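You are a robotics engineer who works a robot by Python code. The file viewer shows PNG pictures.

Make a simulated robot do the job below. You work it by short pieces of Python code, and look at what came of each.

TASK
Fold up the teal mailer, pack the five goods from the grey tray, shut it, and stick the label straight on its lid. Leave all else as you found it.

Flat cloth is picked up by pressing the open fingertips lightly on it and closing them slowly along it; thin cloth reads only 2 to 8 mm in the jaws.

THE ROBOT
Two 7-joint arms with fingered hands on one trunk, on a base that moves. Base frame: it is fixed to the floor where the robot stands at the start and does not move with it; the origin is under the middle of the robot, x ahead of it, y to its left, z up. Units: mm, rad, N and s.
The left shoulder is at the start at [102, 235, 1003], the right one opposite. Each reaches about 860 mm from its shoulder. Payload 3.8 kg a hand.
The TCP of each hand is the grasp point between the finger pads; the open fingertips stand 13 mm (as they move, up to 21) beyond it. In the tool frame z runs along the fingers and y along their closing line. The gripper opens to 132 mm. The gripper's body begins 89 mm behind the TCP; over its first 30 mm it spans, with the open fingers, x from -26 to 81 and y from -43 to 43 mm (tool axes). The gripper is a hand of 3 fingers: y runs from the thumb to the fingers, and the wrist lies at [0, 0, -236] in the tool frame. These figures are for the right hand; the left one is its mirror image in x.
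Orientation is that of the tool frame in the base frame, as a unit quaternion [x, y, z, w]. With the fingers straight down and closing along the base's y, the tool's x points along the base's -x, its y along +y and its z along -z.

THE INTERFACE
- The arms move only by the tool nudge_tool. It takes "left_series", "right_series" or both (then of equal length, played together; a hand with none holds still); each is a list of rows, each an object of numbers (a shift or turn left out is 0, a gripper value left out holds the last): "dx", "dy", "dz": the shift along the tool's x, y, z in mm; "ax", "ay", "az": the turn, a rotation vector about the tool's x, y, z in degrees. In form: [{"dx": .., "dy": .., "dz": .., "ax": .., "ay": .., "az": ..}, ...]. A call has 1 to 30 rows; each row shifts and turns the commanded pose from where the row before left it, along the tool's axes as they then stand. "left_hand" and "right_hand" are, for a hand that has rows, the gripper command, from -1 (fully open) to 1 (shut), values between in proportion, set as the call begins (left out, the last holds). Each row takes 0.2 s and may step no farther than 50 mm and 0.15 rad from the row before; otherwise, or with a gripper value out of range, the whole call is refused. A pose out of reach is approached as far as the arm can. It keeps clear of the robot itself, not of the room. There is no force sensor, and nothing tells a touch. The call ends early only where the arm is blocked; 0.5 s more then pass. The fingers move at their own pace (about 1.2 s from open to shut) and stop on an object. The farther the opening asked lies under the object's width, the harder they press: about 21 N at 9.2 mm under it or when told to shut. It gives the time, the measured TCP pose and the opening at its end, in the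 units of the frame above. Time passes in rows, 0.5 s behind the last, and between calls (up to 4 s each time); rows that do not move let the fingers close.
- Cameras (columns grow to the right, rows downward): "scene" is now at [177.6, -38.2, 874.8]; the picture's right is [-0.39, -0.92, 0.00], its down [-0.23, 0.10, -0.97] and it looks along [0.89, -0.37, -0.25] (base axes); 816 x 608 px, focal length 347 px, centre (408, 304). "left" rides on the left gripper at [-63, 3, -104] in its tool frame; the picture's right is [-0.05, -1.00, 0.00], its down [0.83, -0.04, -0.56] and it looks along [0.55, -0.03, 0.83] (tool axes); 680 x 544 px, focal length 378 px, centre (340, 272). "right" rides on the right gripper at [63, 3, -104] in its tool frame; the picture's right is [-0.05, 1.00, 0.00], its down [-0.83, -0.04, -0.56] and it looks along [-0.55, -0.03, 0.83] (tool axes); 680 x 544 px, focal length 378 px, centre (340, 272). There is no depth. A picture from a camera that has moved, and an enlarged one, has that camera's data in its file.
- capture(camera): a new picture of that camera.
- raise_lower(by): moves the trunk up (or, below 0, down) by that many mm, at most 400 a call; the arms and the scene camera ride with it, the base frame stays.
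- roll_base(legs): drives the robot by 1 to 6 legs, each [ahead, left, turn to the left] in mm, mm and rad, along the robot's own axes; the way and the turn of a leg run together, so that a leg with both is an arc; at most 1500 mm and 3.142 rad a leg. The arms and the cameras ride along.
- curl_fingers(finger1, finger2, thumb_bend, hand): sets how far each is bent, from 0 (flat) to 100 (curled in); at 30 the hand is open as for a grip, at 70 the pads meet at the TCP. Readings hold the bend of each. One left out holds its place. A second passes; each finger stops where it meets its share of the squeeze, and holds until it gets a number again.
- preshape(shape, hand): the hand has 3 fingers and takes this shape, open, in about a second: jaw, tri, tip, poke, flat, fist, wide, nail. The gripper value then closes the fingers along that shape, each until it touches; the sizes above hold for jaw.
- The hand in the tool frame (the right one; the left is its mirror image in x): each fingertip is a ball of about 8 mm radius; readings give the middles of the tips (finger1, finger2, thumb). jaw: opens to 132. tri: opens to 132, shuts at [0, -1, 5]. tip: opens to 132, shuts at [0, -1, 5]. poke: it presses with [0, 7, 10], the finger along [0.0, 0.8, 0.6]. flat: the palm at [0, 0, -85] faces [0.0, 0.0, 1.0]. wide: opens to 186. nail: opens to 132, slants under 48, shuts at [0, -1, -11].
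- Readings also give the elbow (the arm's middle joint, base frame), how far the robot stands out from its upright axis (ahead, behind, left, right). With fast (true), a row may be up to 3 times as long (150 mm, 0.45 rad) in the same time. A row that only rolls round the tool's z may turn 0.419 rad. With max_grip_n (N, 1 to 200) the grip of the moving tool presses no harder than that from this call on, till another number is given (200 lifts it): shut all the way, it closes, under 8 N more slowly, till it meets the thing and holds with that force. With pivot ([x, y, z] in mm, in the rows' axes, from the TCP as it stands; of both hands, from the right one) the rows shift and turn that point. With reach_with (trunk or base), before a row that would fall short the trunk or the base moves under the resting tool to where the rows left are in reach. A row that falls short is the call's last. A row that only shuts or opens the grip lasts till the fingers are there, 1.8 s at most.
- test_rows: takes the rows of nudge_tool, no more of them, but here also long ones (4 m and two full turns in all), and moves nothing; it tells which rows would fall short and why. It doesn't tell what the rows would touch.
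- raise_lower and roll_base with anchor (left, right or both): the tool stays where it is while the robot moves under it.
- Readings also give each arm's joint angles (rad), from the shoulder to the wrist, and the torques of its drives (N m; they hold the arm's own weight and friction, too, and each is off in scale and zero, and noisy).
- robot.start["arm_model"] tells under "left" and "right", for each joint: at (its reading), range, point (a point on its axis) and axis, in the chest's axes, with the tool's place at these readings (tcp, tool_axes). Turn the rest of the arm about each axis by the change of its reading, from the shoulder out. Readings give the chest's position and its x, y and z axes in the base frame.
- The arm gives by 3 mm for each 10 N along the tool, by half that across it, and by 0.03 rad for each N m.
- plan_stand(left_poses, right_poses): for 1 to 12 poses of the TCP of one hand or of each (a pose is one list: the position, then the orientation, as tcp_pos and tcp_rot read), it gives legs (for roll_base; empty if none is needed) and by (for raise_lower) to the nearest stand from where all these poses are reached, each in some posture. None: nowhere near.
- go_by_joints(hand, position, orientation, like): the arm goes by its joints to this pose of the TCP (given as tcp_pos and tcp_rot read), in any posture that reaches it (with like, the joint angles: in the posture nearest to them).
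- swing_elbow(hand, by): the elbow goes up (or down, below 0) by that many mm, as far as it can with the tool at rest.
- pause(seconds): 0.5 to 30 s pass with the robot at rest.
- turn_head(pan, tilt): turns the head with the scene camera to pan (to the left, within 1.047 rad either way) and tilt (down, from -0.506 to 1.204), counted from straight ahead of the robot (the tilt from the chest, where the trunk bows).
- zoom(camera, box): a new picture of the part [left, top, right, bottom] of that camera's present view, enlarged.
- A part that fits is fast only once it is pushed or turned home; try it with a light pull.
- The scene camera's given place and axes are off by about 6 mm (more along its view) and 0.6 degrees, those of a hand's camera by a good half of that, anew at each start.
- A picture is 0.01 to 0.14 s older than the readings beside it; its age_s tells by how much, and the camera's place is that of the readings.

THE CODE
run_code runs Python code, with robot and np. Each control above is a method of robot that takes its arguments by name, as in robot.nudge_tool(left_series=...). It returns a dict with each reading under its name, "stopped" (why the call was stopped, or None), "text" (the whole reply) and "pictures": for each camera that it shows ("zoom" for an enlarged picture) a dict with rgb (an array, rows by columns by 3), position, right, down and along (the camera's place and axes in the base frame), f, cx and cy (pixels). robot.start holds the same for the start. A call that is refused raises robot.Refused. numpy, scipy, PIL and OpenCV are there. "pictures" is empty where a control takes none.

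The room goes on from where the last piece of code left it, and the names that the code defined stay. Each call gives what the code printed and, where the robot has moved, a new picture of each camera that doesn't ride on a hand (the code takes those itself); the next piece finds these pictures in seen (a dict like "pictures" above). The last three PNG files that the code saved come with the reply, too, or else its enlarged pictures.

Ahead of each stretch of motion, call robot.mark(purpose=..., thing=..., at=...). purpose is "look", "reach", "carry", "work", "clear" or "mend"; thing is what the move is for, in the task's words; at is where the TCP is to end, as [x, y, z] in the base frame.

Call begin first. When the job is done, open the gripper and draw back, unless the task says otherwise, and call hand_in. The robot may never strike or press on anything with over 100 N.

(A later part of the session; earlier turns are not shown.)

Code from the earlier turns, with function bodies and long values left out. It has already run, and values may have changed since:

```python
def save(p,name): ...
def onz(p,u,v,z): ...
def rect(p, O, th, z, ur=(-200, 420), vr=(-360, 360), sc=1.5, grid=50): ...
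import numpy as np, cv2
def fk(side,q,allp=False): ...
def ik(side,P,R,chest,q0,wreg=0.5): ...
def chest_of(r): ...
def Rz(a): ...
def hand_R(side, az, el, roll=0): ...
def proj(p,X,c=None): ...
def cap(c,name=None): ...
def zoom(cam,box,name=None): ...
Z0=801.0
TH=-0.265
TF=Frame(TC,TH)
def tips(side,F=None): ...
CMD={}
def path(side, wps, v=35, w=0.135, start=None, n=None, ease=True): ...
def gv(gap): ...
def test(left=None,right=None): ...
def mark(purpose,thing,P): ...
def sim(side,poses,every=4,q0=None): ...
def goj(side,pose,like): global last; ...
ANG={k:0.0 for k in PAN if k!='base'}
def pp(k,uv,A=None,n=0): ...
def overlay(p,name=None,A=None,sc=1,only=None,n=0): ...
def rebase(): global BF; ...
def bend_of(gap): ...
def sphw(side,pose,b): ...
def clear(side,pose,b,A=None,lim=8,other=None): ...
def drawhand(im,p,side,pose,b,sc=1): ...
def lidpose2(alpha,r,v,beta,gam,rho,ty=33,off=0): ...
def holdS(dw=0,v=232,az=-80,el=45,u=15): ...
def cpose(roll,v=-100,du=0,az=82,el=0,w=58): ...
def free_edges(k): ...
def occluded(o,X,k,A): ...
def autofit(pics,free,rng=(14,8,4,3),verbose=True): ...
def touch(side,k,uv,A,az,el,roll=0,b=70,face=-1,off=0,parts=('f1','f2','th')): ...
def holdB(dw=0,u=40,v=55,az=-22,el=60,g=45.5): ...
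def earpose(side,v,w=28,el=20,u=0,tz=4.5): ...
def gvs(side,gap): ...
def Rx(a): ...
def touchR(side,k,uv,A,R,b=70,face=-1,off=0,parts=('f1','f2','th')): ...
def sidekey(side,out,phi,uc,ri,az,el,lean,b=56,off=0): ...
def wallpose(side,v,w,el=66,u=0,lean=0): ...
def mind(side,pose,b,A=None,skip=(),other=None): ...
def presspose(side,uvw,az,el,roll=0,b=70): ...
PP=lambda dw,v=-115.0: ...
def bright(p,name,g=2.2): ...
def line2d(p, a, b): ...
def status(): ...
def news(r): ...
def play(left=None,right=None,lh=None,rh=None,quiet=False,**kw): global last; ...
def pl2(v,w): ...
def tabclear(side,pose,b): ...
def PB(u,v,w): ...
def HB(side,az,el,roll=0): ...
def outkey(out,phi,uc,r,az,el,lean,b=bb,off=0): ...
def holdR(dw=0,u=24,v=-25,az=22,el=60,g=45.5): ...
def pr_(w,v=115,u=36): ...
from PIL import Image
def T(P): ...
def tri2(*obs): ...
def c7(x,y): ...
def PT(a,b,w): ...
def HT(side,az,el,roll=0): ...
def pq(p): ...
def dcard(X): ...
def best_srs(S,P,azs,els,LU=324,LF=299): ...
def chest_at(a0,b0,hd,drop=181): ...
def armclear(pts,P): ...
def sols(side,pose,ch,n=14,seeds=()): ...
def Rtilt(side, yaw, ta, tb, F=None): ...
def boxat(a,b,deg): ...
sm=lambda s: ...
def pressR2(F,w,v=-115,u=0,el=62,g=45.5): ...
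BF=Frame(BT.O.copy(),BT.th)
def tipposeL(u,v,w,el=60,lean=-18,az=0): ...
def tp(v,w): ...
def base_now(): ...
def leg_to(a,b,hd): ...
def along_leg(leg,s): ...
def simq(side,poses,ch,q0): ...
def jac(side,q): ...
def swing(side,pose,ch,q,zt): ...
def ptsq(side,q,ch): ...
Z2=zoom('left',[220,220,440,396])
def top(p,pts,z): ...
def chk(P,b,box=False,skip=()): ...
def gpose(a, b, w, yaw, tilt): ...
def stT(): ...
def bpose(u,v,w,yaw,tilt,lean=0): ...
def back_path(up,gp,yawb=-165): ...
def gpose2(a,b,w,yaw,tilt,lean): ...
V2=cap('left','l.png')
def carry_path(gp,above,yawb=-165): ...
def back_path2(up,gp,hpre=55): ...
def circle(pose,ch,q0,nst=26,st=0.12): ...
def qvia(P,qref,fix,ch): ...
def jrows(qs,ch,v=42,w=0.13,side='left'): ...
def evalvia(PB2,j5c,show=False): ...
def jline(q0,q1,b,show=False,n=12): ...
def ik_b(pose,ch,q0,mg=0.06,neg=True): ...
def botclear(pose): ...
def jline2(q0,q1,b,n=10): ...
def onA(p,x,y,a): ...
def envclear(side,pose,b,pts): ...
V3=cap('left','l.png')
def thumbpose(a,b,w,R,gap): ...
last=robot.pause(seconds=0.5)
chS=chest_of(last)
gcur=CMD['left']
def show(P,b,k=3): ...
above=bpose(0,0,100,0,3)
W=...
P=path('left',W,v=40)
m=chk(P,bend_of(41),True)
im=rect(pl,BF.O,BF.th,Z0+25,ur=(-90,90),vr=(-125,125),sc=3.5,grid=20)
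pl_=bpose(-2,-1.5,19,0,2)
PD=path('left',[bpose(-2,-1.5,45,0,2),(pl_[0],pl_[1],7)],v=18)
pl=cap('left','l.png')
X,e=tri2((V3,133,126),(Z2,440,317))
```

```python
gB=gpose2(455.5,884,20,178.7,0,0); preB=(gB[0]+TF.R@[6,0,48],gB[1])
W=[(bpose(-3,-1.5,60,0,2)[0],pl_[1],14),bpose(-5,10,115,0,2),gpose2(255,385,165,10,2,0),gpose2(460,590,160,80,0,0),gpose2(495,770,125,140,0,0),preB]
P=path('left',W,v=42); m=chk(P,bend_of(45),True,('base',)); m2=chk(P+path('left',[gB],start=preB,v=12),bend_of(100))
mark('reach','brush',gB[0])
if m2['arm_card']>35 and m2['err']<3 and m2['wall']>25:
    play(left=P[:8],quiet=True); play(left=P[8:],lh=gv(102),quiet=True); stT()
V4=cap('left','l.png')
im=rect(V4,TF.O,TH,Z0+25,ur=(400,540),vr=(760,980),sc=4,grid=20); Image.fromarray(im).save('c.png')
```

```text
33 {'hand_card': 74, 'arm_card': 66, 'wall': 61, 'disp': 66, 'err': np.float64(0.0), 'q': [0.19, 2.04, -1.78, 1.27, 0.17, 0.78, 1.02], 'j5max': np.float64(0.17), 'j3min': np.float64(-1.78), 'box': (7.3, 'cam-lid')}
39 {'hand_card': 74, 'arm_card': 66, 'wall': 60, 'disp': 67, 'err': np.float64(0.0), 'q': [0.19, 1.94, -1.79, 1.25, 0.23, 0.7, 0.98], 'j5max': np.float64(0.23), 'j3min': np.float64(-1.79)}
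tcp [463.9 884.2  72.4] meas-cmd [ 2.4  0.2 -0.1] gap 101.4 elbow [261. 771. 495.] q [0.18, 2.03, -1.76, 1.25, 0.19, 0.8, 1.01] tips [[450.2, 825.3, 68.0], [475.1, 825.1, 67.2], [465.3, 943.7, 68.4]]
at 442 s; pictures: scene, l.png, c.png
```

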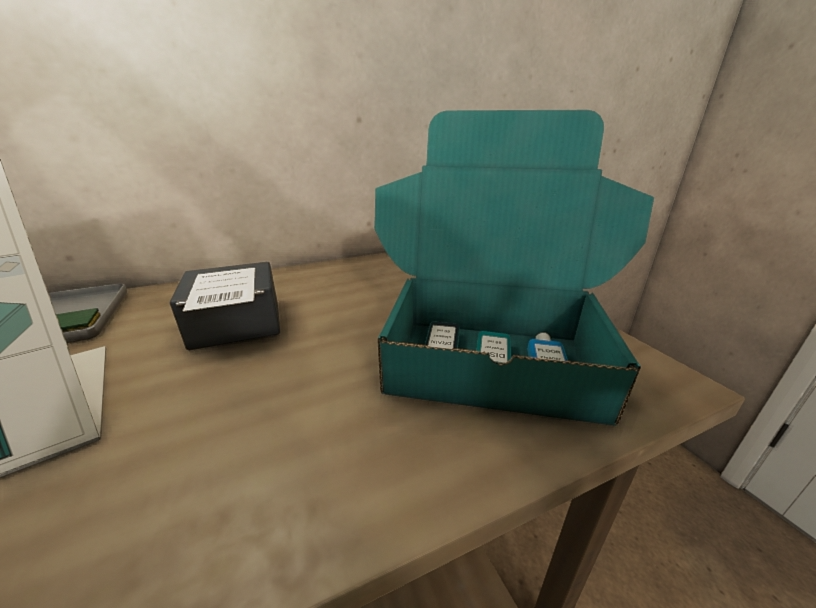

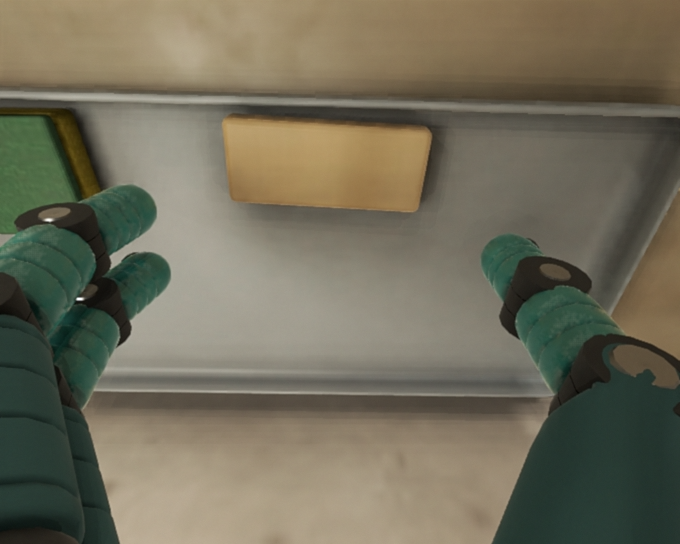

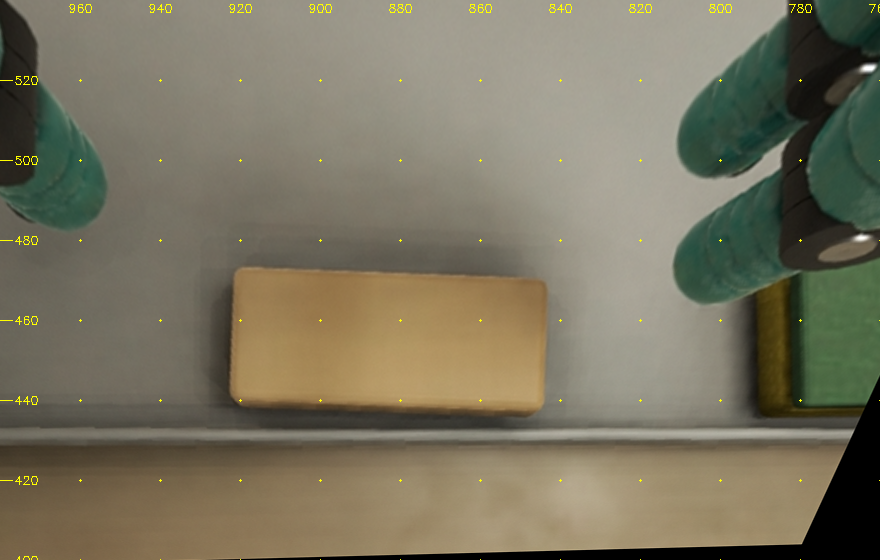

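```python
gB=gpose2(455.5,883,18,178,0,0)
P=path('left',[(gB[0]+[0,0,20],gB[1],14),(gB[0],gB[1],7)],v=18)
play(left=P,lh=gv(96),quiet=True); stT()
play(left=[gB]*4,lh=1,max_grip_n=14,quiet=True); stT(); pl=cap('left','l.png')
```

```text
tcp [457.  883.7  21.3] meas-cmd [ 1.5  0.7 -1.2] gap 96.1 elbow [269. 774. 465.] q [0.17, 1.93, -1.77, 1.24, 0.24, 0.71, 0.96] tips [[442.9, 828.4, 16.5], [466.9, 826.6, 16.1], [459.6, 940.8, 16.4]]
tcp [457.1 883.8  21.7] meas-cmd [ 1.6  0.8 -0.8] gap 74.2 elbow [269. 774. 465.] q [0.17, 1.93, -1.77, 1.24, 0.24, 0.71, 0.96] tips [[443.6, 840.3, 16.9], [467.5, 840.3, 16.9], [459.2, 932.0, 17.4]]
at 446 s; pictures: scene, l.png
```

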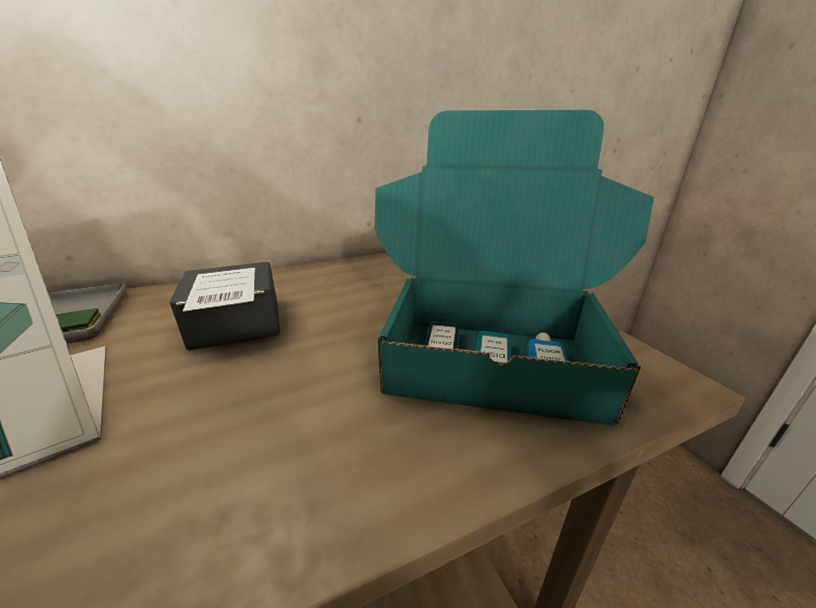

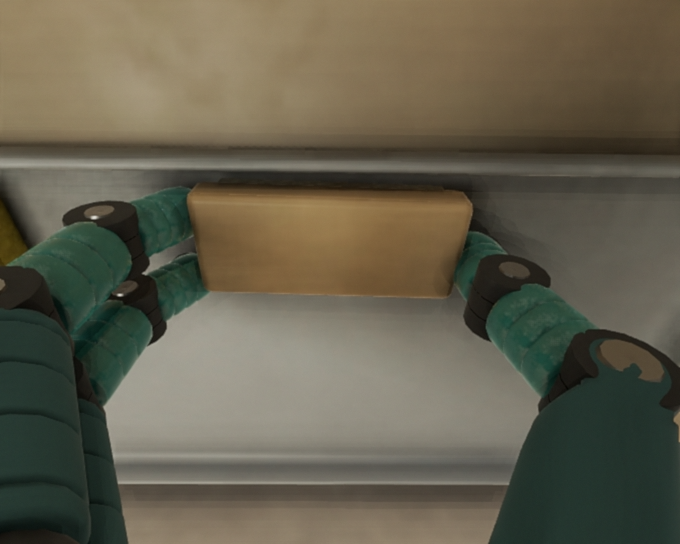

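```python
gcur=CMD['left']; pl_=bpose(3,-33,40,0,0,-3); above=bpose(0,-28,110,0,0,-2)
print(mind('left',pl_,bend_of(86),skip=('base',)))
W=[(gcur[0]+[0,0,45],gcur[1],14),gpose2(490,770,125,140,0,0),gpose2(455,590,160,80,0,0),gpose2(250,380,165,10,0,0),above]
P=path('left',W,v=40); m=chk(P,bend_of(76),True)
mark('carry','brush',pl_[0])
if m['arm_card']>40 and m['err']<3 and m['box'][0]>12:
    play(left=P,quiet=True); stT()
pl=cap('left','l.png')
```

```text
(12.2, 'cam-lid')
32 {'hand_card': 70, 'arm_card': 67, 'wall': 65, 'disp': 67, 'err': np.float64(0.0), 'q': [1.13, 0.92, -0.83, 1.6, -1.82, 1.69, -0.15], 'j5max': np.float64(0.23), 'j3min': np.float64(-1.77), 'box': (32.0, 'cam-tuck')}
tcp [141.8 204.7 117. ] meas-cmd [-2.5  2.8  2.5] gap 74.3 elbow [252. 490. 314.] q [1.13, 0.92, -0.82, 1.61, -1.81, 1.7, -0.15] tips [[176.3, 234.0, 110.3], [156.1, 246.8, 110.4], [114.2, 165.0, 114.8]]
at 453 s; pictures: scene, l.png
```

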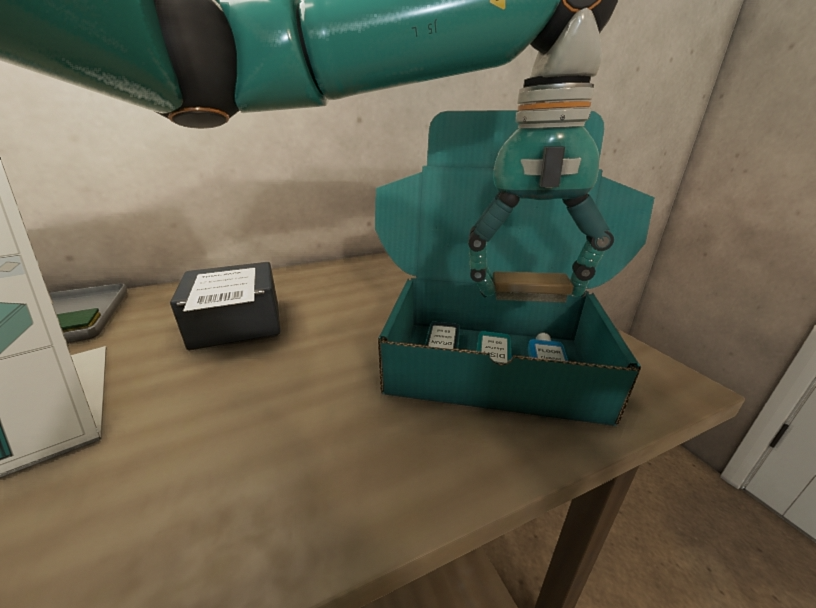

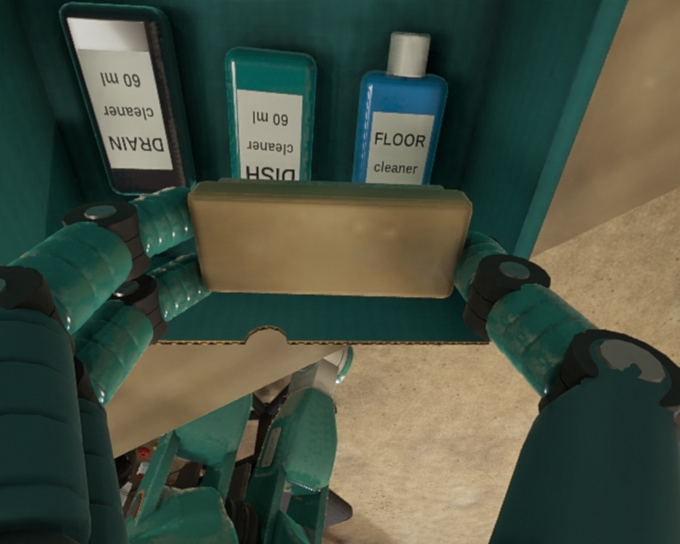

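```python
pl_=bpose(4,-38,39.5,0,0,-2); print(mind('left',pl_,bend_of(84),skip=('base',)))
play(left=path('left',[bpose(3,-37,62,0,0,-2),(pl_[0],pl_[1],7)],v=18),quiet=True); print(tips('left',BF).round(1))
mark('clear','brush',above[0])
play(left=[pl_]*2,lh=gv(86),max_grip_n=200,quiet=True); print(last['left_finger_gap']); cap('left','a.png')
def fingpose(a,b,w,R,gap):
    t=np.array([0,gap/2+8,4.7]); return PT(a,b,w)-R@t,R
Rs=gpose2(0,0,0,91,0,0)[1]; print((TF.R.T@Rs).round(2))
preS=fingpose(433,743,62,Rs,62)
W=[(bpose(3,-34,75,0,0,-2)[0],pl_[1],14),bpose(-3,-10,120,0,0),gpose2(250,380,165,10,0,0),gpose2(455,585,160,65,0,0),gpose2(482,715,120,88,0,0),preS]
P=path('left',W,v=42); m=chk(P,bend_of(86),True,('base',)); m2=chk(P+path('left',[fingpose(433,743,28,Rs,62),fingpose(456,743,13,Rs,62)],start=preS,v=12),bend_of(62))
mark('reach','sponge',fingpose(456,743,13,Rs,62)[0])
if m2['arm_card']>35 and m2['err']<3 and m2['wall']>25:
    play(left=P[:8],quiet=True); play(left=P[8:],lh=gv(62),quiet=True); stT()
V5=cap('left','l.png')
im=rect(V5,TF.O,TH,Z0+20,ur=(400,540),vr=(660,820),sc=5,grid=20); Image.fromarray(im).save('c.png')
```

```text
(11.2, 'cam-lid')
[[ 13.6   5.3  37.4]
 [-10.3   4.4  37.4]
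 [  1.2 -86.8  41.9]]
85.0
[[ 0. -1. -0.]
 [-1. -0.  0.]
 [-0. -0. -1.]]
23 {'hand_card': 77, 'arm_card': 71, 'wall': 68, 'disp': 68, 'err': np.float64(0.0), 'q': [0.38, 2.08, -1.48, 1.44, -0.48, 0.71, 0.19], 'j5max': np.float64(-0.48), 'j3min': np.float64(-1.48), 'box': (11.6, 'cam-lid')}
30 {'hand_card': 77, 'arm_card': 62, 'wall': 56, 'disp': 67, 'err': np.float64(0.0), 'q': [0.37, 1.91, -1.49, 1.25, -0.47, 0.72, 0.15], 'j5max': np.float64(-0.47), 'j3min': np.float64(-1.5)}
tcp [473.8 743.3  66.6] meas-cmd [ 1.8 -0.4 -0.1] gap 61.9 elbow [261. 764. 512.] q [0.24, 2.08, -1.37, 1.43, -0.43, 0.71, 0.15] tips [[434.2, 754.1, 61.4], [434.9, 730.4, 61.7], [513.4, 744.2, 62.6]]
at 462 s; pictures: scene, a.png, l.png, c.png
```

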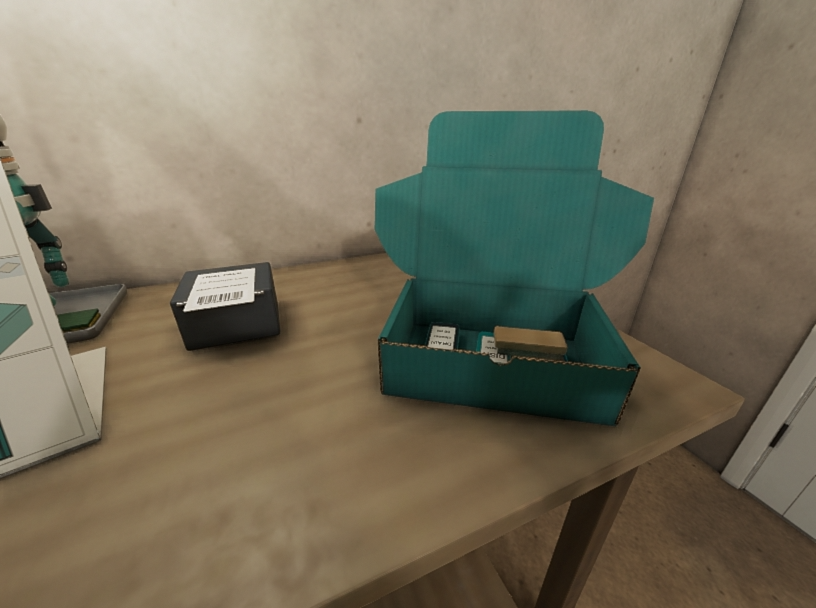

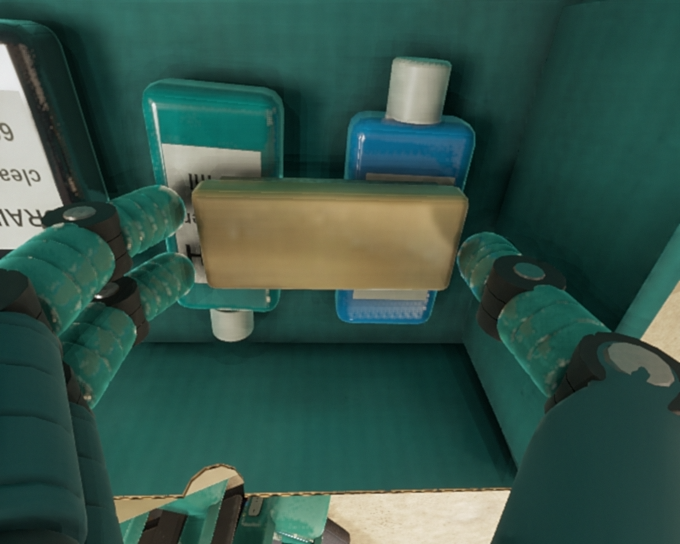

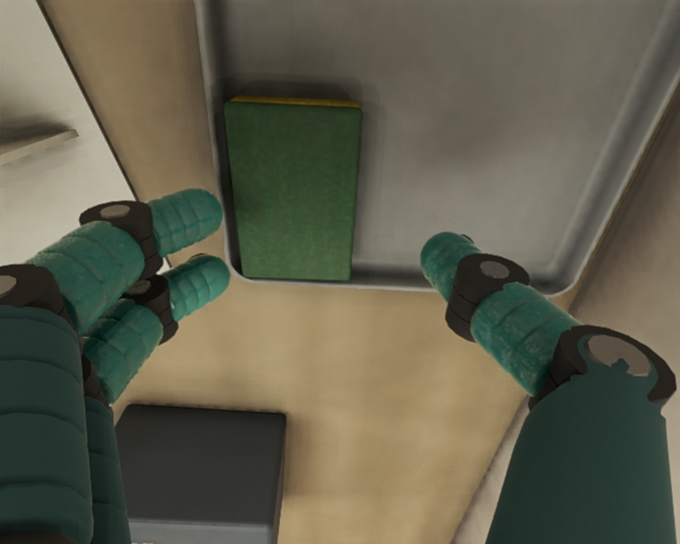

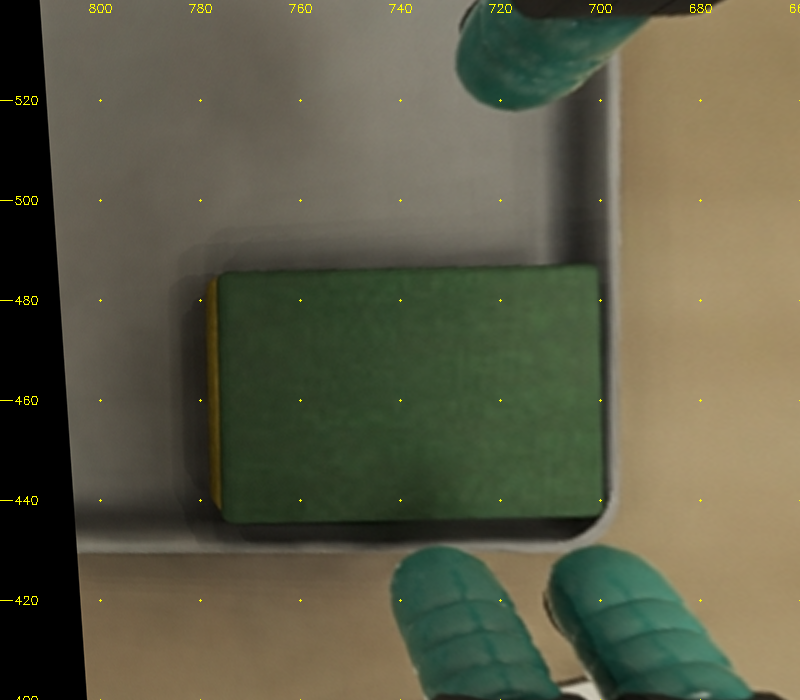

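```python
P=path('left',[fingpose(431,740,38,Rs,62),fingpose(431,740,28.5,Rs,62)+(4,)],v=12)
play(left=P,quiet=True); stT(); print(np.round(last['left_joint torques'],1))
z1=zoom('left',[120,130,340,306]); bright(z1,'a.png'); z2=zoom('scene',[40,270,140,345]); bright(z2,'b.png')
```

```text
tcp [470.1 738.8  32.1] meas-cmd [ 0.1 -1.9 -1.1] gap 61.9 elbow [267. 763. 488.] q [0.22, 2.0, -1.36, 1.42, -0.47, 0.66, 0.18] tips [[430.5, 749.8, 26.9], [431.2, 726.1, 27.1], [509.8, 739.6, 28.2]]
[ 1.9 16.8  1.2 -3.1  0.  -0.   0.1]
at 464 s; pictures: scene, a.png, b.png
```

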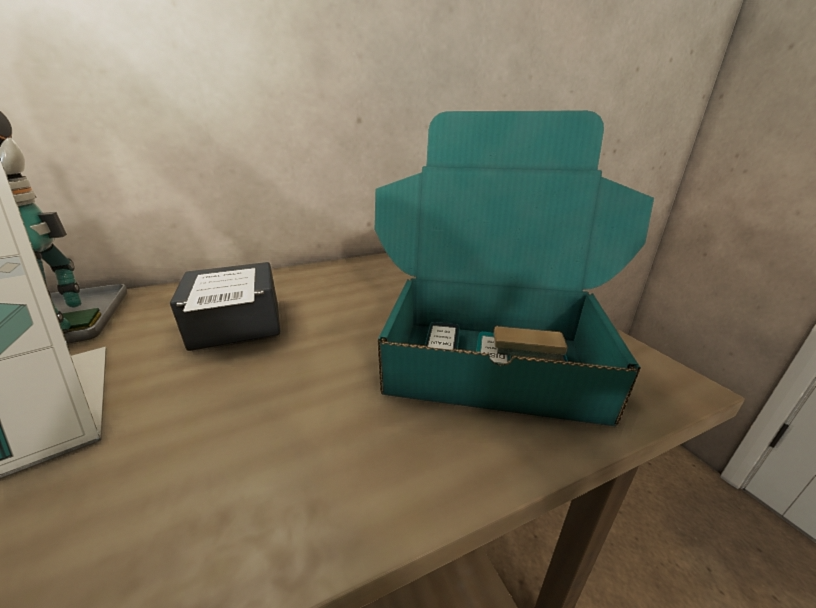

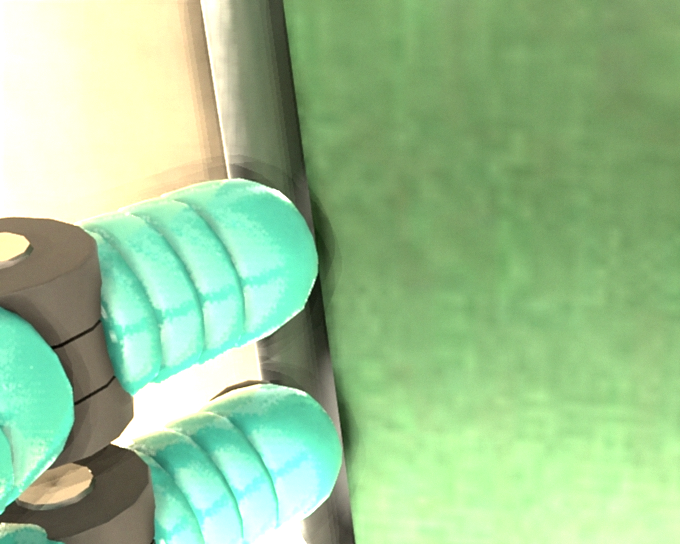

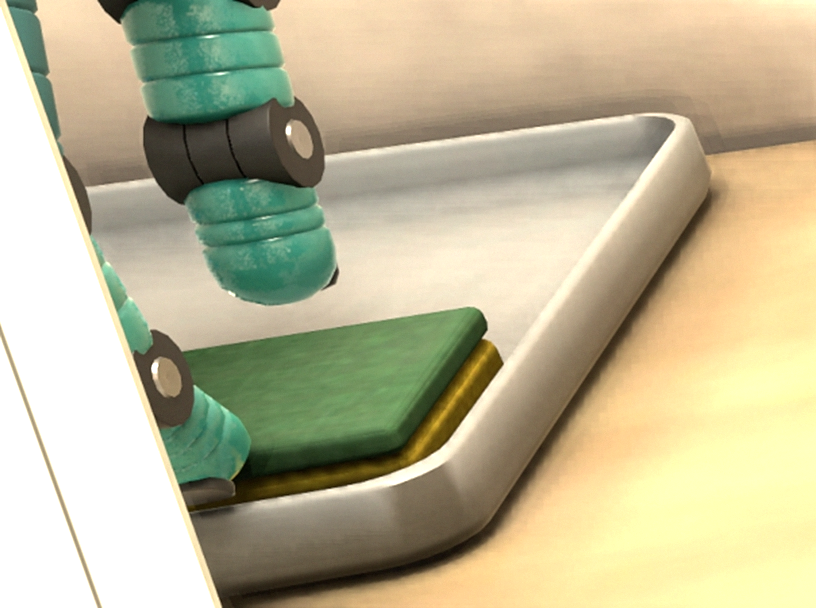

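```python
import inspect
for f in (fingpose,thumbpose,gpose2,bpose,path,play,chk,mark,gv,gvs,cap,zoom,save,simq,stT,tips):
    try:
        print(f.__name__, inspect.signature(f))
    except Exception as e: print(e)
stT()
pl=cap('left'); save(pl,'l.png') if False else None
print(type(pl), pl.keys() if isinstance(pl,dict) else '')
print(Rs)
```

```text
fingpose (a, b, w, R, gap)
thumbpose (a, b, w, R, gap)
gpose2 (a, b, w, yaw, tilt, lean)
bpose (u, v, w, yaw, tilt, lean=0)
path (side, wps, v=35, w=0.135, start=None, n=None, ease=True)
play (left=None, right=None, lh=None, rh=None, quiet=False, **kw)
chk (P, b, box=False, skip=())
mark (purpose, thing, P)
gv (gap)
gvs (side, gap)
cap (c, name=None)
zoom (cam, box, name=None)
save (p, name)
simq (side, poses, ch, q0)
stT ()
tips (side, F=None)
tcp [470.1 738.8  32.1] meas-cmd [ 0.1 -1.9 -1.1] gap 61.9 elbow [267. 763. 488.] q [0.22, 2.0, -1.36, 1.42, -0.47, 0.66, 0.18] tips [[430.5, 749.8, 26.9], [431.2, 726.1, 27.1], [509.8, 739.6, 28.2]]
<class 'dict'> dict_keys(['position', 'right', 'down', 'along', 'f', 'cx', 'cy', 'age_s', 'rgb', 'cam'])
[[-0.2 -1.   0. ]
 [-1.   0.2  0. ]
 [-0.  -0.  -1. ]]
at 464 s; pictures: none, as the robot has not moved
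```

```python
pl=cap('left','l.png'); ps=cap('scene','s.png')
print(np.round(Rs,3)); print(TF.__dict__ if hasattr(TF,'__dict__') else TF)
print(T(CMD['left'][0]) if isinstance(CMD,dict) else CMD)
print(T(fingpose(431,740,28.5,Rs,62)[0]), T(fingpose(446,740,28.5,Rs,62)[0]))
```

```text
[[-0.2 -1.   0. ]
 [-1.   0.2  0. ]
 [-0.  -0.  -1. ]]
{'O': array([ 297.6, -374.7,  801. ]), 'th': -0.265, 'R': array([[ 1. ,  0.3,  0. ],
       [-0.3,  1. , -0. ],
       [-0. ,  0. ,  1. ]])}
[470. 741.  33.]
[470. 741.  33.] [485. 741.  33.]
at 464 s; pictures: l.png, s.png
```

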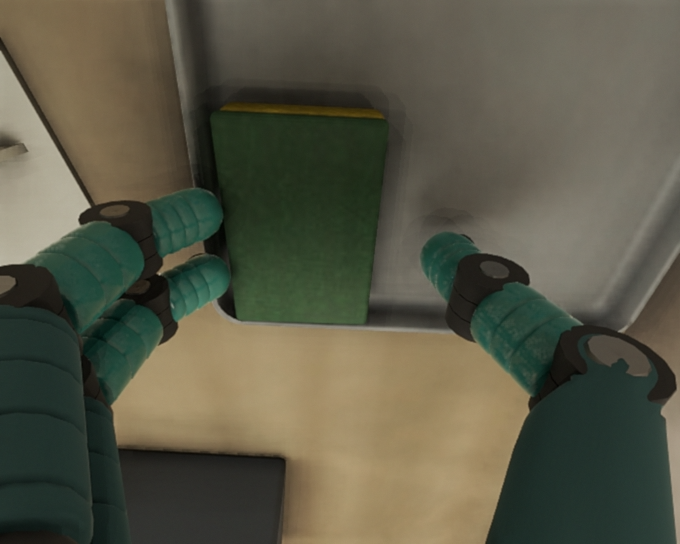

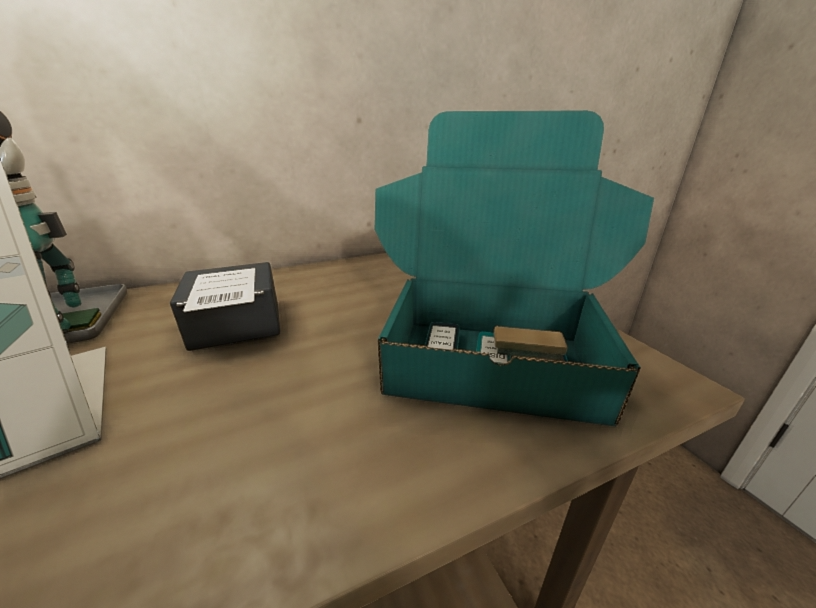

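```python
p1=fingpose(446,740,28.5,Rs,62)
mark('reach','sponge',p1[0])
rows=path('left',[(p1[0],p1[1],6)])
r=play(left=rows); stT()
pl=cap('left','l.png')
```

```text
left tcp [-19.8 608.6  32.7] meas-cmd [ 0.8 -0.6 -0.5] [-0.2  0.  -0.2] gap 62.2 q [0.23, 1.97, -1.34, 1.33, -0.47, 0.71, 0.17] tq [1.8, 17.0, 1.1, -3.4, 0.0, -0.1, 0.1]
   tips [[-58.7, 595.4, 27.6], [-44.9, 576.2, 27.7], [12.6, 631.5, 28.7]]
right tcp [-229.4 -199.4  169.5] meas-cmd [-0.7  0.4  0.5] [ 0.   0.  -0.1] gap 75.0 q [0.66, 0.38, -0.42, 2.33, 0.6, -1.8, 1.92] tq [10.0, 1.5, 2.6, 3.2, -0.2, 0.7, -0.0]
   tips [[-212.7, -243.0, 172.5], [-231.7, -244.8, 157.4], [-231.0, -152.3, 167.0]]
tcp [485.3 739.7  32.7] meas-cmd [ 0.3 -1.  -0.5] gap 62.2 elbow [269. 764. 477.] q [0.23, 1.97, -1.34, 1.33, -0.47, 0.71, 0.17] tips [[445.7, 750.7, 27.6], [446.4, 727.0, 27.7], [525.0, 740.5, 28.7]]
at 465 s; pictures: scene, l.png
```

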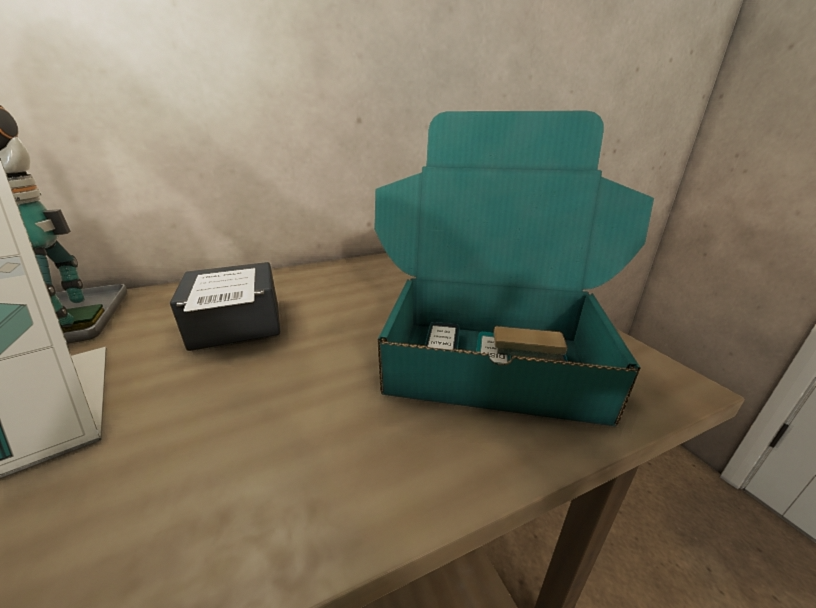

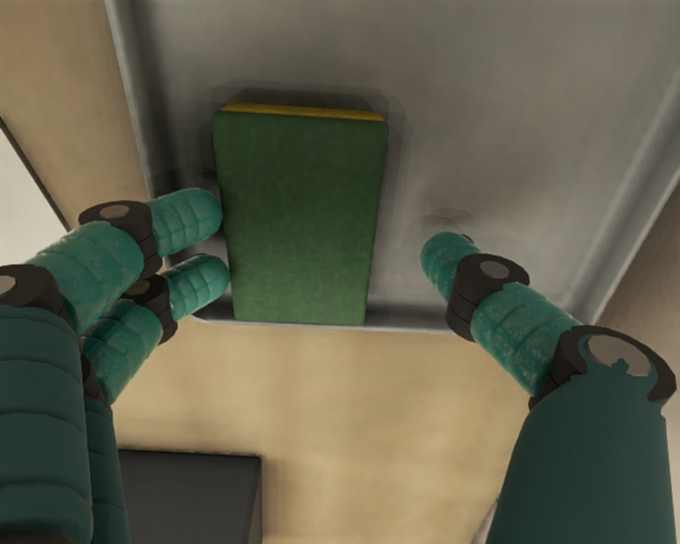

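```python
p2=fingpose(451,740,23,Rs,62); p3=fingpose(454,740,14.5,Rs,62)
mark('reach','sponge',p3[0])
rows=path('left',[(p2[0],p2[1],6),(p3[0],p3[1],6)])
r=play(left=rows,quiet=True); stT()
pl=cap('left','l.png')
```

```text
tcp [492.4 739.9  20.2] meas-cmd [-0.6 -0.8  1. ] gap 61.9 elbow [279. 761. 460.] q [0.23, 1.92, -1.34, 1.27, -0.48, 0.72, 0.17] tips [[452.8, 750.8, 15.0], [453.5, 727.1, 15.2], [532.1, 740.6, 16.3]]
at 466 s; pictures: scene, l.png
```

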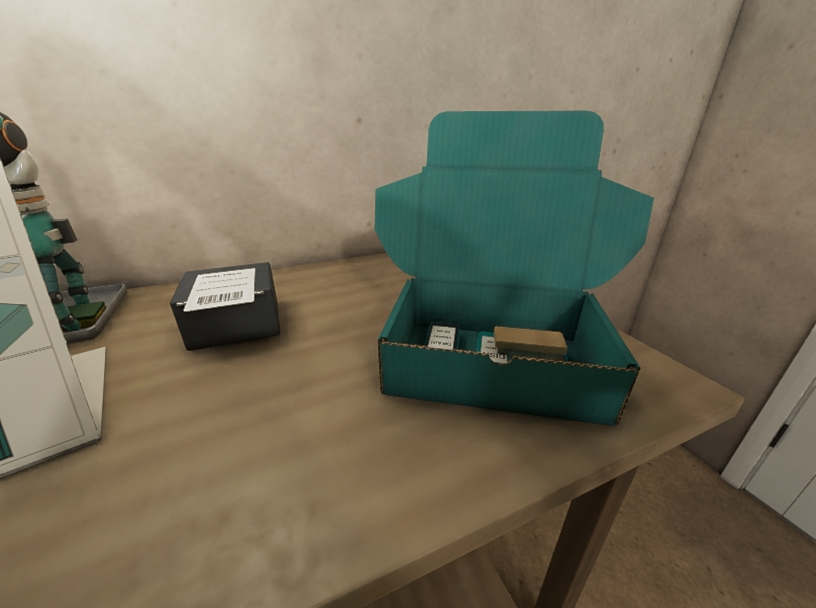

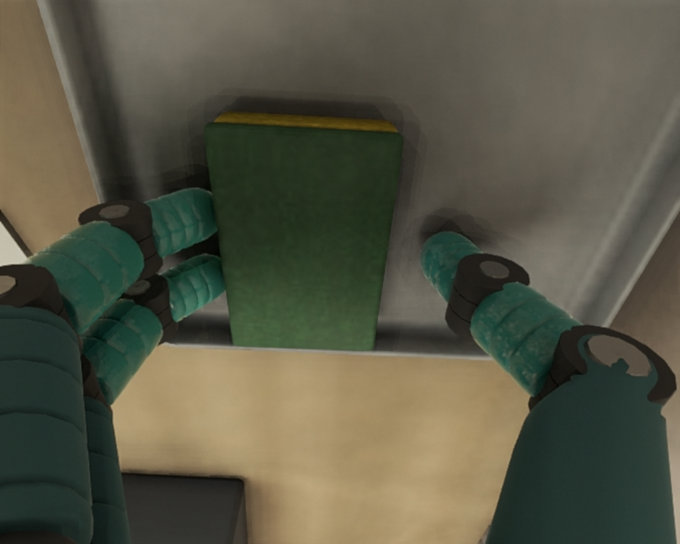

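```python
mark('reach','sponge',CMD['left'][0])
r=play(left=[{}],lh=1.0,max_grip_n=8,quiet=True); stT()
pl=cap('left','l.png')
# plan the carry
wps=[gpose2(490,735,60,90,0,0),gpose2(482,715,120,88,0,0),gpose2(455,585,160,72,0,0),gpose2(250,380,165,57,0,0),bpose(8,46,130,90,0)]
for w_ in wps: print(T(w_[0]))
print(T(CMD['left'][0]), CMD['left'][1].round(2)); print(wps[0][1].round(2))
```

```text
Traceback (most recent call last):
  File "code214", line 2, in <module>
    r=play(left=[{}],lh=1.0,max_grip_n=8,quiet=True); stT()
  File "code98", line 20, in play
    a={s+'_series':torows(CMD[s],p[i:i+30]) for s,p in ps.items()}
                   ~~~~~~^^^^^^^^^^^^^^^^^^
ValueError: not enough values to unpack (expected 2, got 0)
at 466 s; pictures: none, as the robot has not moved
```

```python
r=play(left=[CMD['left']],lh=1.0,max_grip_n=8,quiet=True); stT()
pl=cap('left','l.png')
# plan the carry
wps=[gpose2(490,735,60,90,0,0),gpose2(482,715,120,88,0,0),gpose2(455,585,160,72,0,0),gpose2(250,380,165,57,0,0),bpose(8,46,130,90,0)]
for w_ in wps: print(T(w_[0]))
print(T(CMD['left'][0]), CMD['left'][1].round(2)); print(wps[0][1].round(2))
```

```text
tcp [492.4 740.1  20.3] meas-cmd [-0.6 -0.6  1.1] gap 46.5 elbow [281. 762. 461.] q [0.23, 1.92, -1.34, 1.27, -0.48, 0.72, 0.17] tips [[461.4, 752.1, 15.8], [460.1, 727.7, 15.2], [523.6, 740.5, 16.3]]
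[490. 735.  64.]
[482. 715. 124.]
[455. 585. 164.]
[250. 380. 170.]
[192. 259. 134.]
[493. 741.  19.] [[-0.2 -1.   0. ]
 [-1.   0.2  0. ]
 [-0.  -0.  -1. ]]
[[-0.3 -1.   0. ]
 [-1.   0.3  0. ]
 [-0.   0.  -1. ]]
at 467 s; pictures: scene, l.png
```

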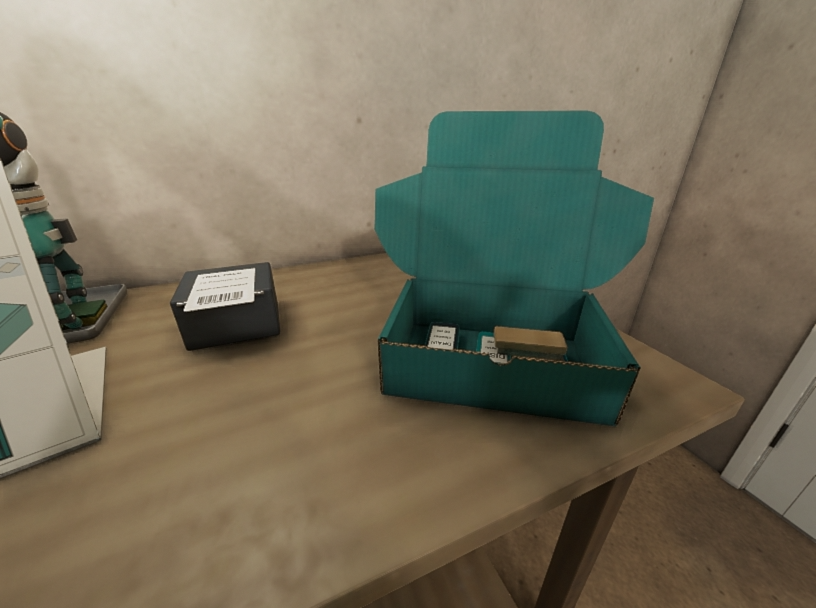

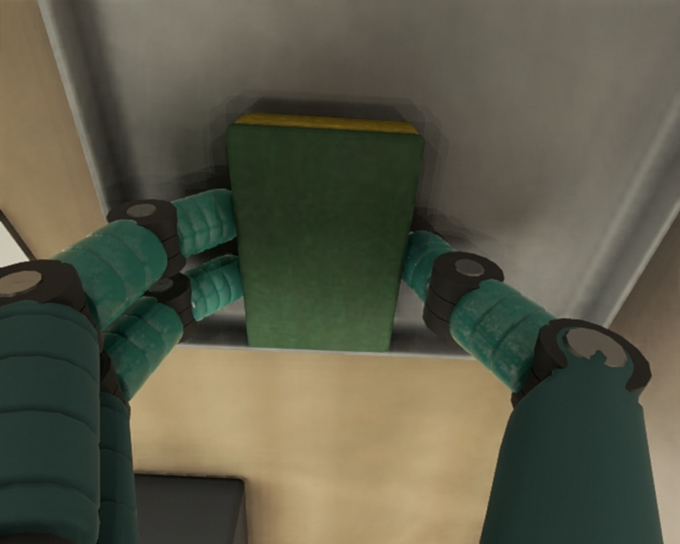

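```python
def qof(side): return np.array(last[side]['joints']) if 'joints' in last.get(side,{}) else None
print([k for k in last.keys()])
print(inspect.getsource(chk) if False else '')
wps=[gpose2(491,738,60,88,0,0)+(20,),gpose2(482,715,120,88,0,0),gpose2(455,585,160,72,0,0),gpose2(250,380,165,57,0,0),bpose(4,48,135,90,0)]
poses=path('left',wps)
print(len(poses))
import traceback
try:
    out=simq('left',poses,chest_of(last),last['left_joints'] if 'left_joints' in last else None)
    print(type(out),len(out),type(out[0]))
except Exception: traceback.print_exc()
```

```text
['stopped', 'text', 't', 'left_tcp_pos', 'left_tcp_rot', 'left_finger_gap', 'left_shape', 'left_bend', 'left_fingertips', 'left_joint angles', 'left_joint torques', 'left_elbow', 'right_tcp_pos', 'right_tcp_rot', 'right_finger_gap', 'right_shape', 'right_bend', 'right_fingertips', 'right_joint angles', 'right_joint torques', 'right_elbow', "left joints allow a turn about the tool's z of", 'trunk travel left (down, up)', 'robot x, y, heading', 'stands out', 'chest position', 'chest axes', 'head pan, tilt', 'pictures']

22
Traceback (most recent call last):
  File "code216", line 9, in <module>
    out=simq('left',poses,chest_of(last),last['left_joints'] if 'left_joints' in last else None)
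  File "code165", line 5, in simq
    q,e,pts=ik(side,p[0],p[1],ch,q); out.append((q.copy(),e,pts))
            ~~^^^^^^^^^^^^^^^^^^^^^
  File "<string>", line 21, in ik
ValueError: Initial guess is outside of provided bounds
at 467 s; pictures: none, as the robot has not moved
```

```python
qL=lambda: np.array(last['left_joint angles']); qR=lambda: np.array(last['right_joint angles'])
out=simq('left',poses,chest_of(last),qL())
for (q,e,pts),p in zip(out,poses):
    try: c=chk(pts,45,True)
    except Exception as ex: c=str(ex)
    print(np.round(T(p[0])),np.round(q,2).tolist(),np.round(e,2),c)
print(last['left_bend'])
```

```text
[493. 741.  26.] [0.23, 1.93, -1.34, 1.28, -0.48, 0.73, 0.16] 0.0 matmul: Input operand 1 does not have enough dimensions (has 0, gufunc core with signature (n?,k),(k,m?)->(n?,m?) requires 1)
[492. 740.  45.] [0.23, 1.98, -1.34, 1.31, -0.47, 0.75, 0.14] 0.0 matmul: Input operand 1 does not have enough dimensions (has 0, gufunc core with signature (n?,k),(k,m?)->(n?,m?) requires 1)
[491. 738.  68.] [0.24, 2.03, -1.33, 1.34, -0.47, 0.77, 0.13] 0.0 matmul: Input operand 1 does not have enough dimensions (has 0, gufunc core with signature (n?,k),(k,m?)->(n?,m?) requires 1)
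[487. 727. 103.] [0.25, 2.12, -1.3, 1.4, -0.48, 0.81, 0.16] 0.0 matmul: Input operand 1 does not have enough dimensions (has 0, gufunc core with signature (n?,k),(k,m?)->(n?,m?) requires 1)
[481. 711. 128.] [0.25, 2.18, -1.25, 1.45, -0.51, 0.85, 0.2] 0.0 matmul: Input operand 1 does not have enough dimensions (has 0, gufunc core with signature (n?,k),(k,m?)->(n?,m?) requires 1)
[476. 684. 142.] [0.25, 2.2, -1.17, 1.48, -0.58, 0.88, 0.24] 0.0 matmul: Input operand 1 does not have enough dimensions (has 0, gufunc core with signature (n?,k),(k,m?)->(n?,m?) requires 1)
[471. 649. 154.] [0.23, 2.2, -1.05, 1.51, -0.66, 0.92, 0.3] 0.0 matmul: Input operand 1 does not have enough dimensions (has 0, gufunc core with signature (n?,k),(k,m?)->(n?,m?) requires 1)
[464. 612. 161.] [0.22, 2.19, -0.92, 1.53, -0.76, 0.97, 0.37] 0.0 matmul: Input operand 1 does not have enough dimensions (has 0, gufunc core with signature (n?,k),(k,m?)->(n?,m?) requires 1)
[454. 582. 165.] [0.21, 2.16, -0.81, 1.56, -0.84, 1.0, 0.43] 0.0 matmul: Input operand 1 does not have enough dimensions (has 0, gufunc core with signature (n?,k),(k,m?)->(n?,m?) requires 1)
[438. 557. 166.] [0.2, 2.15, -0.73, 1.61, -0.91, 1.02, 0.52] 0.0 matmul: Input operand 1 does not have enough dimensions (has 0, gufunc core with signature (n?,k),(k,m?)->(n?,m?) requires 1)
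[416. 533. 167.] [0.19, 2.14, -0.64, 1.68, -0.98, 1.04, 0.61] 0.0 matmul: Input operand 1 does not have enough dimensions (has 0, gufunc core with signature (n?,k),(k,m?)->(n?,m?) requires 1)
[392. 510. 168.] [0.18, 2.12, -0.55, 1.75, -1.05, 1.06, 0.72] 0.0 matmul: Input operand 1 does not have enough dimensions (has 0, gufunc core with signature (n?,k),(k,m?)->(n?,m?) requires 1)
[364. 487. 168.] [0.18, 2.07, -0.45, 1.82, -1.13, 1.11, 0.83] 0.0 matmul: Input operand 1 does not have enough dimensions (has 0, gufunc core with signature (n?,k),(k,m?)->(n?,m?) requires 1)
[336. 464. 169.] [0.22, 1.97, -0.35, 1.89, -1.25, 1.22, 0.97] 0.0 matmul: Input operand 1 does not have enough dimensions (has 0, gufunc core with signature (n?,k),(k,m?)->(n?,m?) requires 1)
[309. 441. 169.] [0.36, 1.82, -0.34, 1.94, -1.38, 1.38, 1.09] 0.0 matmul: Input operand 1 does not have enough dimensions (has 0, gufunc core with signature (n?,k),(k,m?)->(n?,m?) requires 1)
[283. 417. 169.] [0.51, 1.68, -0.39, 1.98, -1.46, 1.5, 1.19] 0.0 matmul: Input operand 1 does not have enough dimensions (has 0, gufunc core with signature (n?,k),(k,m?)->(n?,m?) requires 1)
[260. 393. 169.] [0.64, 1.56, -0.44, 1.99, -1.52, 1.6, 1.25] 0.0 matmul: Input operand 1 does not have enough dimensions (has 0, gufunc core with signature (n?,k),(k,m?)->(n?,m?) requires 1)
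[241. 366. 169.] [0.75, 1.45, -0.5, 1.98, -1.58, 1.68, 1.31] 0.0 matmul: Input operand 1 does not have enough dimensions (has 0, gufunc core with signature (n?,k),(k,m?)->(n?,m?) requires 1)
[224. 338. 164.] [0.84, 1.34, -0.56, 1.94, -1.63, 1.73, 1.35] 0.0 matmul: Input operand 1 does not have enough dimensions (has 0, gufunc core with signature (n?,k),(k,m?)->(n?,m?) requires 1)
[210. 309. 155.] [0.92, 1.24, -0.61, 1.88, -1.68, 1.76, 1.37] 0.0 matmul: Input operand 1 does not have enough dimensions (has 0, gufunc core with signature (n?,k),(k,m?)->(n?,m?) requires 1)
[196. 278. 145.] [0.98, 1.14, -0.67, 1.79, -1.74, 1.77, 1.38] 0.0 matmul: Input operand 1 does not have enough dimensions (has 0, gufunc core with signature (n?,k),(k,m?)->(n?,m?) requires 1)
[190. 262. 140.] [1.01, 1.09, -0.69, 1.75, -1.76, 1.77, 1.38] 0.0 matmul: Input operand 1 does not have enough dimensions (has 0, gufunc core with signature (n?,k),(k,m?)->(n?,m?) requires 1)
[56.0, 56.0, 56.0]
at 467 s; pictures: none, as the robot has not moved
```

```python
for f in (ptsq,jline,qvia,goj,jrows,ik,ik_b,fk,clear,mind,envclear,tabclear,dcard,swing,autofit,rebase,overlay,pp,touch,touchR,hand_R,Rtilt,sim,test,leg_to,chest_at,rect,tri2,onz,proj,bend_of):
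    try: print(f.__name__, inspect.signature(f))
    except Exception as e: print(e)
import dis
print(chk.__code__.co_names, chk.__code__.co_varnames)
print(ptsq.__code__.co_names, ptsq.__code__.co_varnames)
print(type(out[0][2]), np.shape(out[0][2]) if not isinstance(out[0][2],dict) else out[0][2].keys())
```

```text
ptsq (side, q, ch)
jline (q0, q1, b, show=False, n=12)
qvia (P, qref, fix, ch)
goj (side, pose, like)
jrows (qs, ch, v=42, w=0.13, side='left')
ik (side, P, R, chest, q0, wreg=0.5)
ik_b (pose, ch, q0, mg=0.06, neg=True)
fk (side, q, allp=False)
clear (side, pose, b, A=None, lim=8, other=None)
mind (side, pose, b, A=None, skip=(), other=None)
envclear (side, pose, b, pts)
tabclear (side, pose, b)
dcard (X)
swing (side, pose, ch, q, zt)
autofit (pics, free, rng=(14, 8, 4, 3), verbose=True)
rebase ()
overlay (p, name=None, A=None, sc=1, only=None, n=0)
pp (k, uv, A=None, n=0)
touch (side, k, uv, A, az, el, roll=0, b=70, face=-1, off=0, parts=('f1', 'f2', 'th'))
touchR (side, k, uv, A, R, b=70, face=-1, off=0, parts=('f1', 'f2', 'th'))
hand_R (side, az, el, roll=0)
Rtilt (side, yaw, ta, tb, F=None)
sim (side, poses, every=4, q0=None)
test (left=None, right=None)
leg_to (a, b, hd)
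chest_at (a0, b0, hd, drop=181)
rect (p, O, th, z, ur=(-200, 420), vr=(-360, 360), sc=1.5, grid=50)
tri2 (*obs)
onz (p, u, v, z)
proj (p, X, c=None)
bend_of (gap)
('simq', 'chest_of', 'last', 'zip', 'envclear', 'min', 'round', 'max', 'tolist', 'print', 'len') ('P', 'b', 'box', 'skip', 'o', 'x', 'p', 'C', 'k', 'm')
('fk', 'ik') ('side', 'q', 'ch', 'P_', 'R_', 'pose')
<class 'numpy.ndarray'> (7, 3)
at 467 s; pictures: none, as the robot has not moved
```

```python
wps=[gpose2(491,738,60,88,0,0)+(20,),gpose2(482,715,120,88,0,0),gpose2(455,585,160,72,0,0),gpose2(250,380,165,57,0,0),bpose(0,46,135,90,0)]
poses=path('left',wps)
chk(poses,56,True)
print(ANG)
```

```text
22 {'hand_card': 71, 'arm_card': 63, 'wall': 59, 'disp': 66, 'err': np.float64(0.0), 'q': [1.01, 1.09, -0.7, 1.76, -1.76, 1.77, 1.39], 'j5max': np.float64(-0.47), 'j3min': np.float64(-1.34), 'box': (45.8, 'thP-lid')}
{'front': 85.5388933678136, 'back': 81.39745028280014, 'lid': -5.290031401752962, 'tuck': -3.6554578117854775e-19, 'earFL': 90, 'earBL': 90, 'dustL': 0, 'outL': 90, 'spL': 82, 'inL': 98, 'earFR': 90, 'earBR': 90, 'dustR': 0, 'outR': 90, 'spR': 82, 'inR': 96, 'du': -0.07714168404008774, 'dv': -0.08418302750159383, 'dth': -0.03969789361563966, 'dw': 0, 'pitch': 0, 'rollb': 0}
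at 467 s; pictures: none, as the robot has not moved
```

```python
mark('carry','sponge',bpose(0,46,38,90,0)[0])
r=play(left=poses,quiet=True); stT(); print(tips('left',BF))
pl=cap('left','l.png')
```

```text
tcp [182.6 265.3 141.3] meas-cmd [-3.2  2.2  1.8] gap 46.2 elbow [279. 545. 326.] q [1.03, 1.11, -0.73, 1.78, -1.74, 1.74, 1.41] tips [[164.1, 292.9, 136.7], [150.5, 272.5, 136.5], [208.8, 247.1, 137.1]]
[[-34.7  58.5 136.7]
 [-34.5  34.  136.5]
 [ 28.   45.7 137.1]]
at 472 s; pictures: scene, l.png
```

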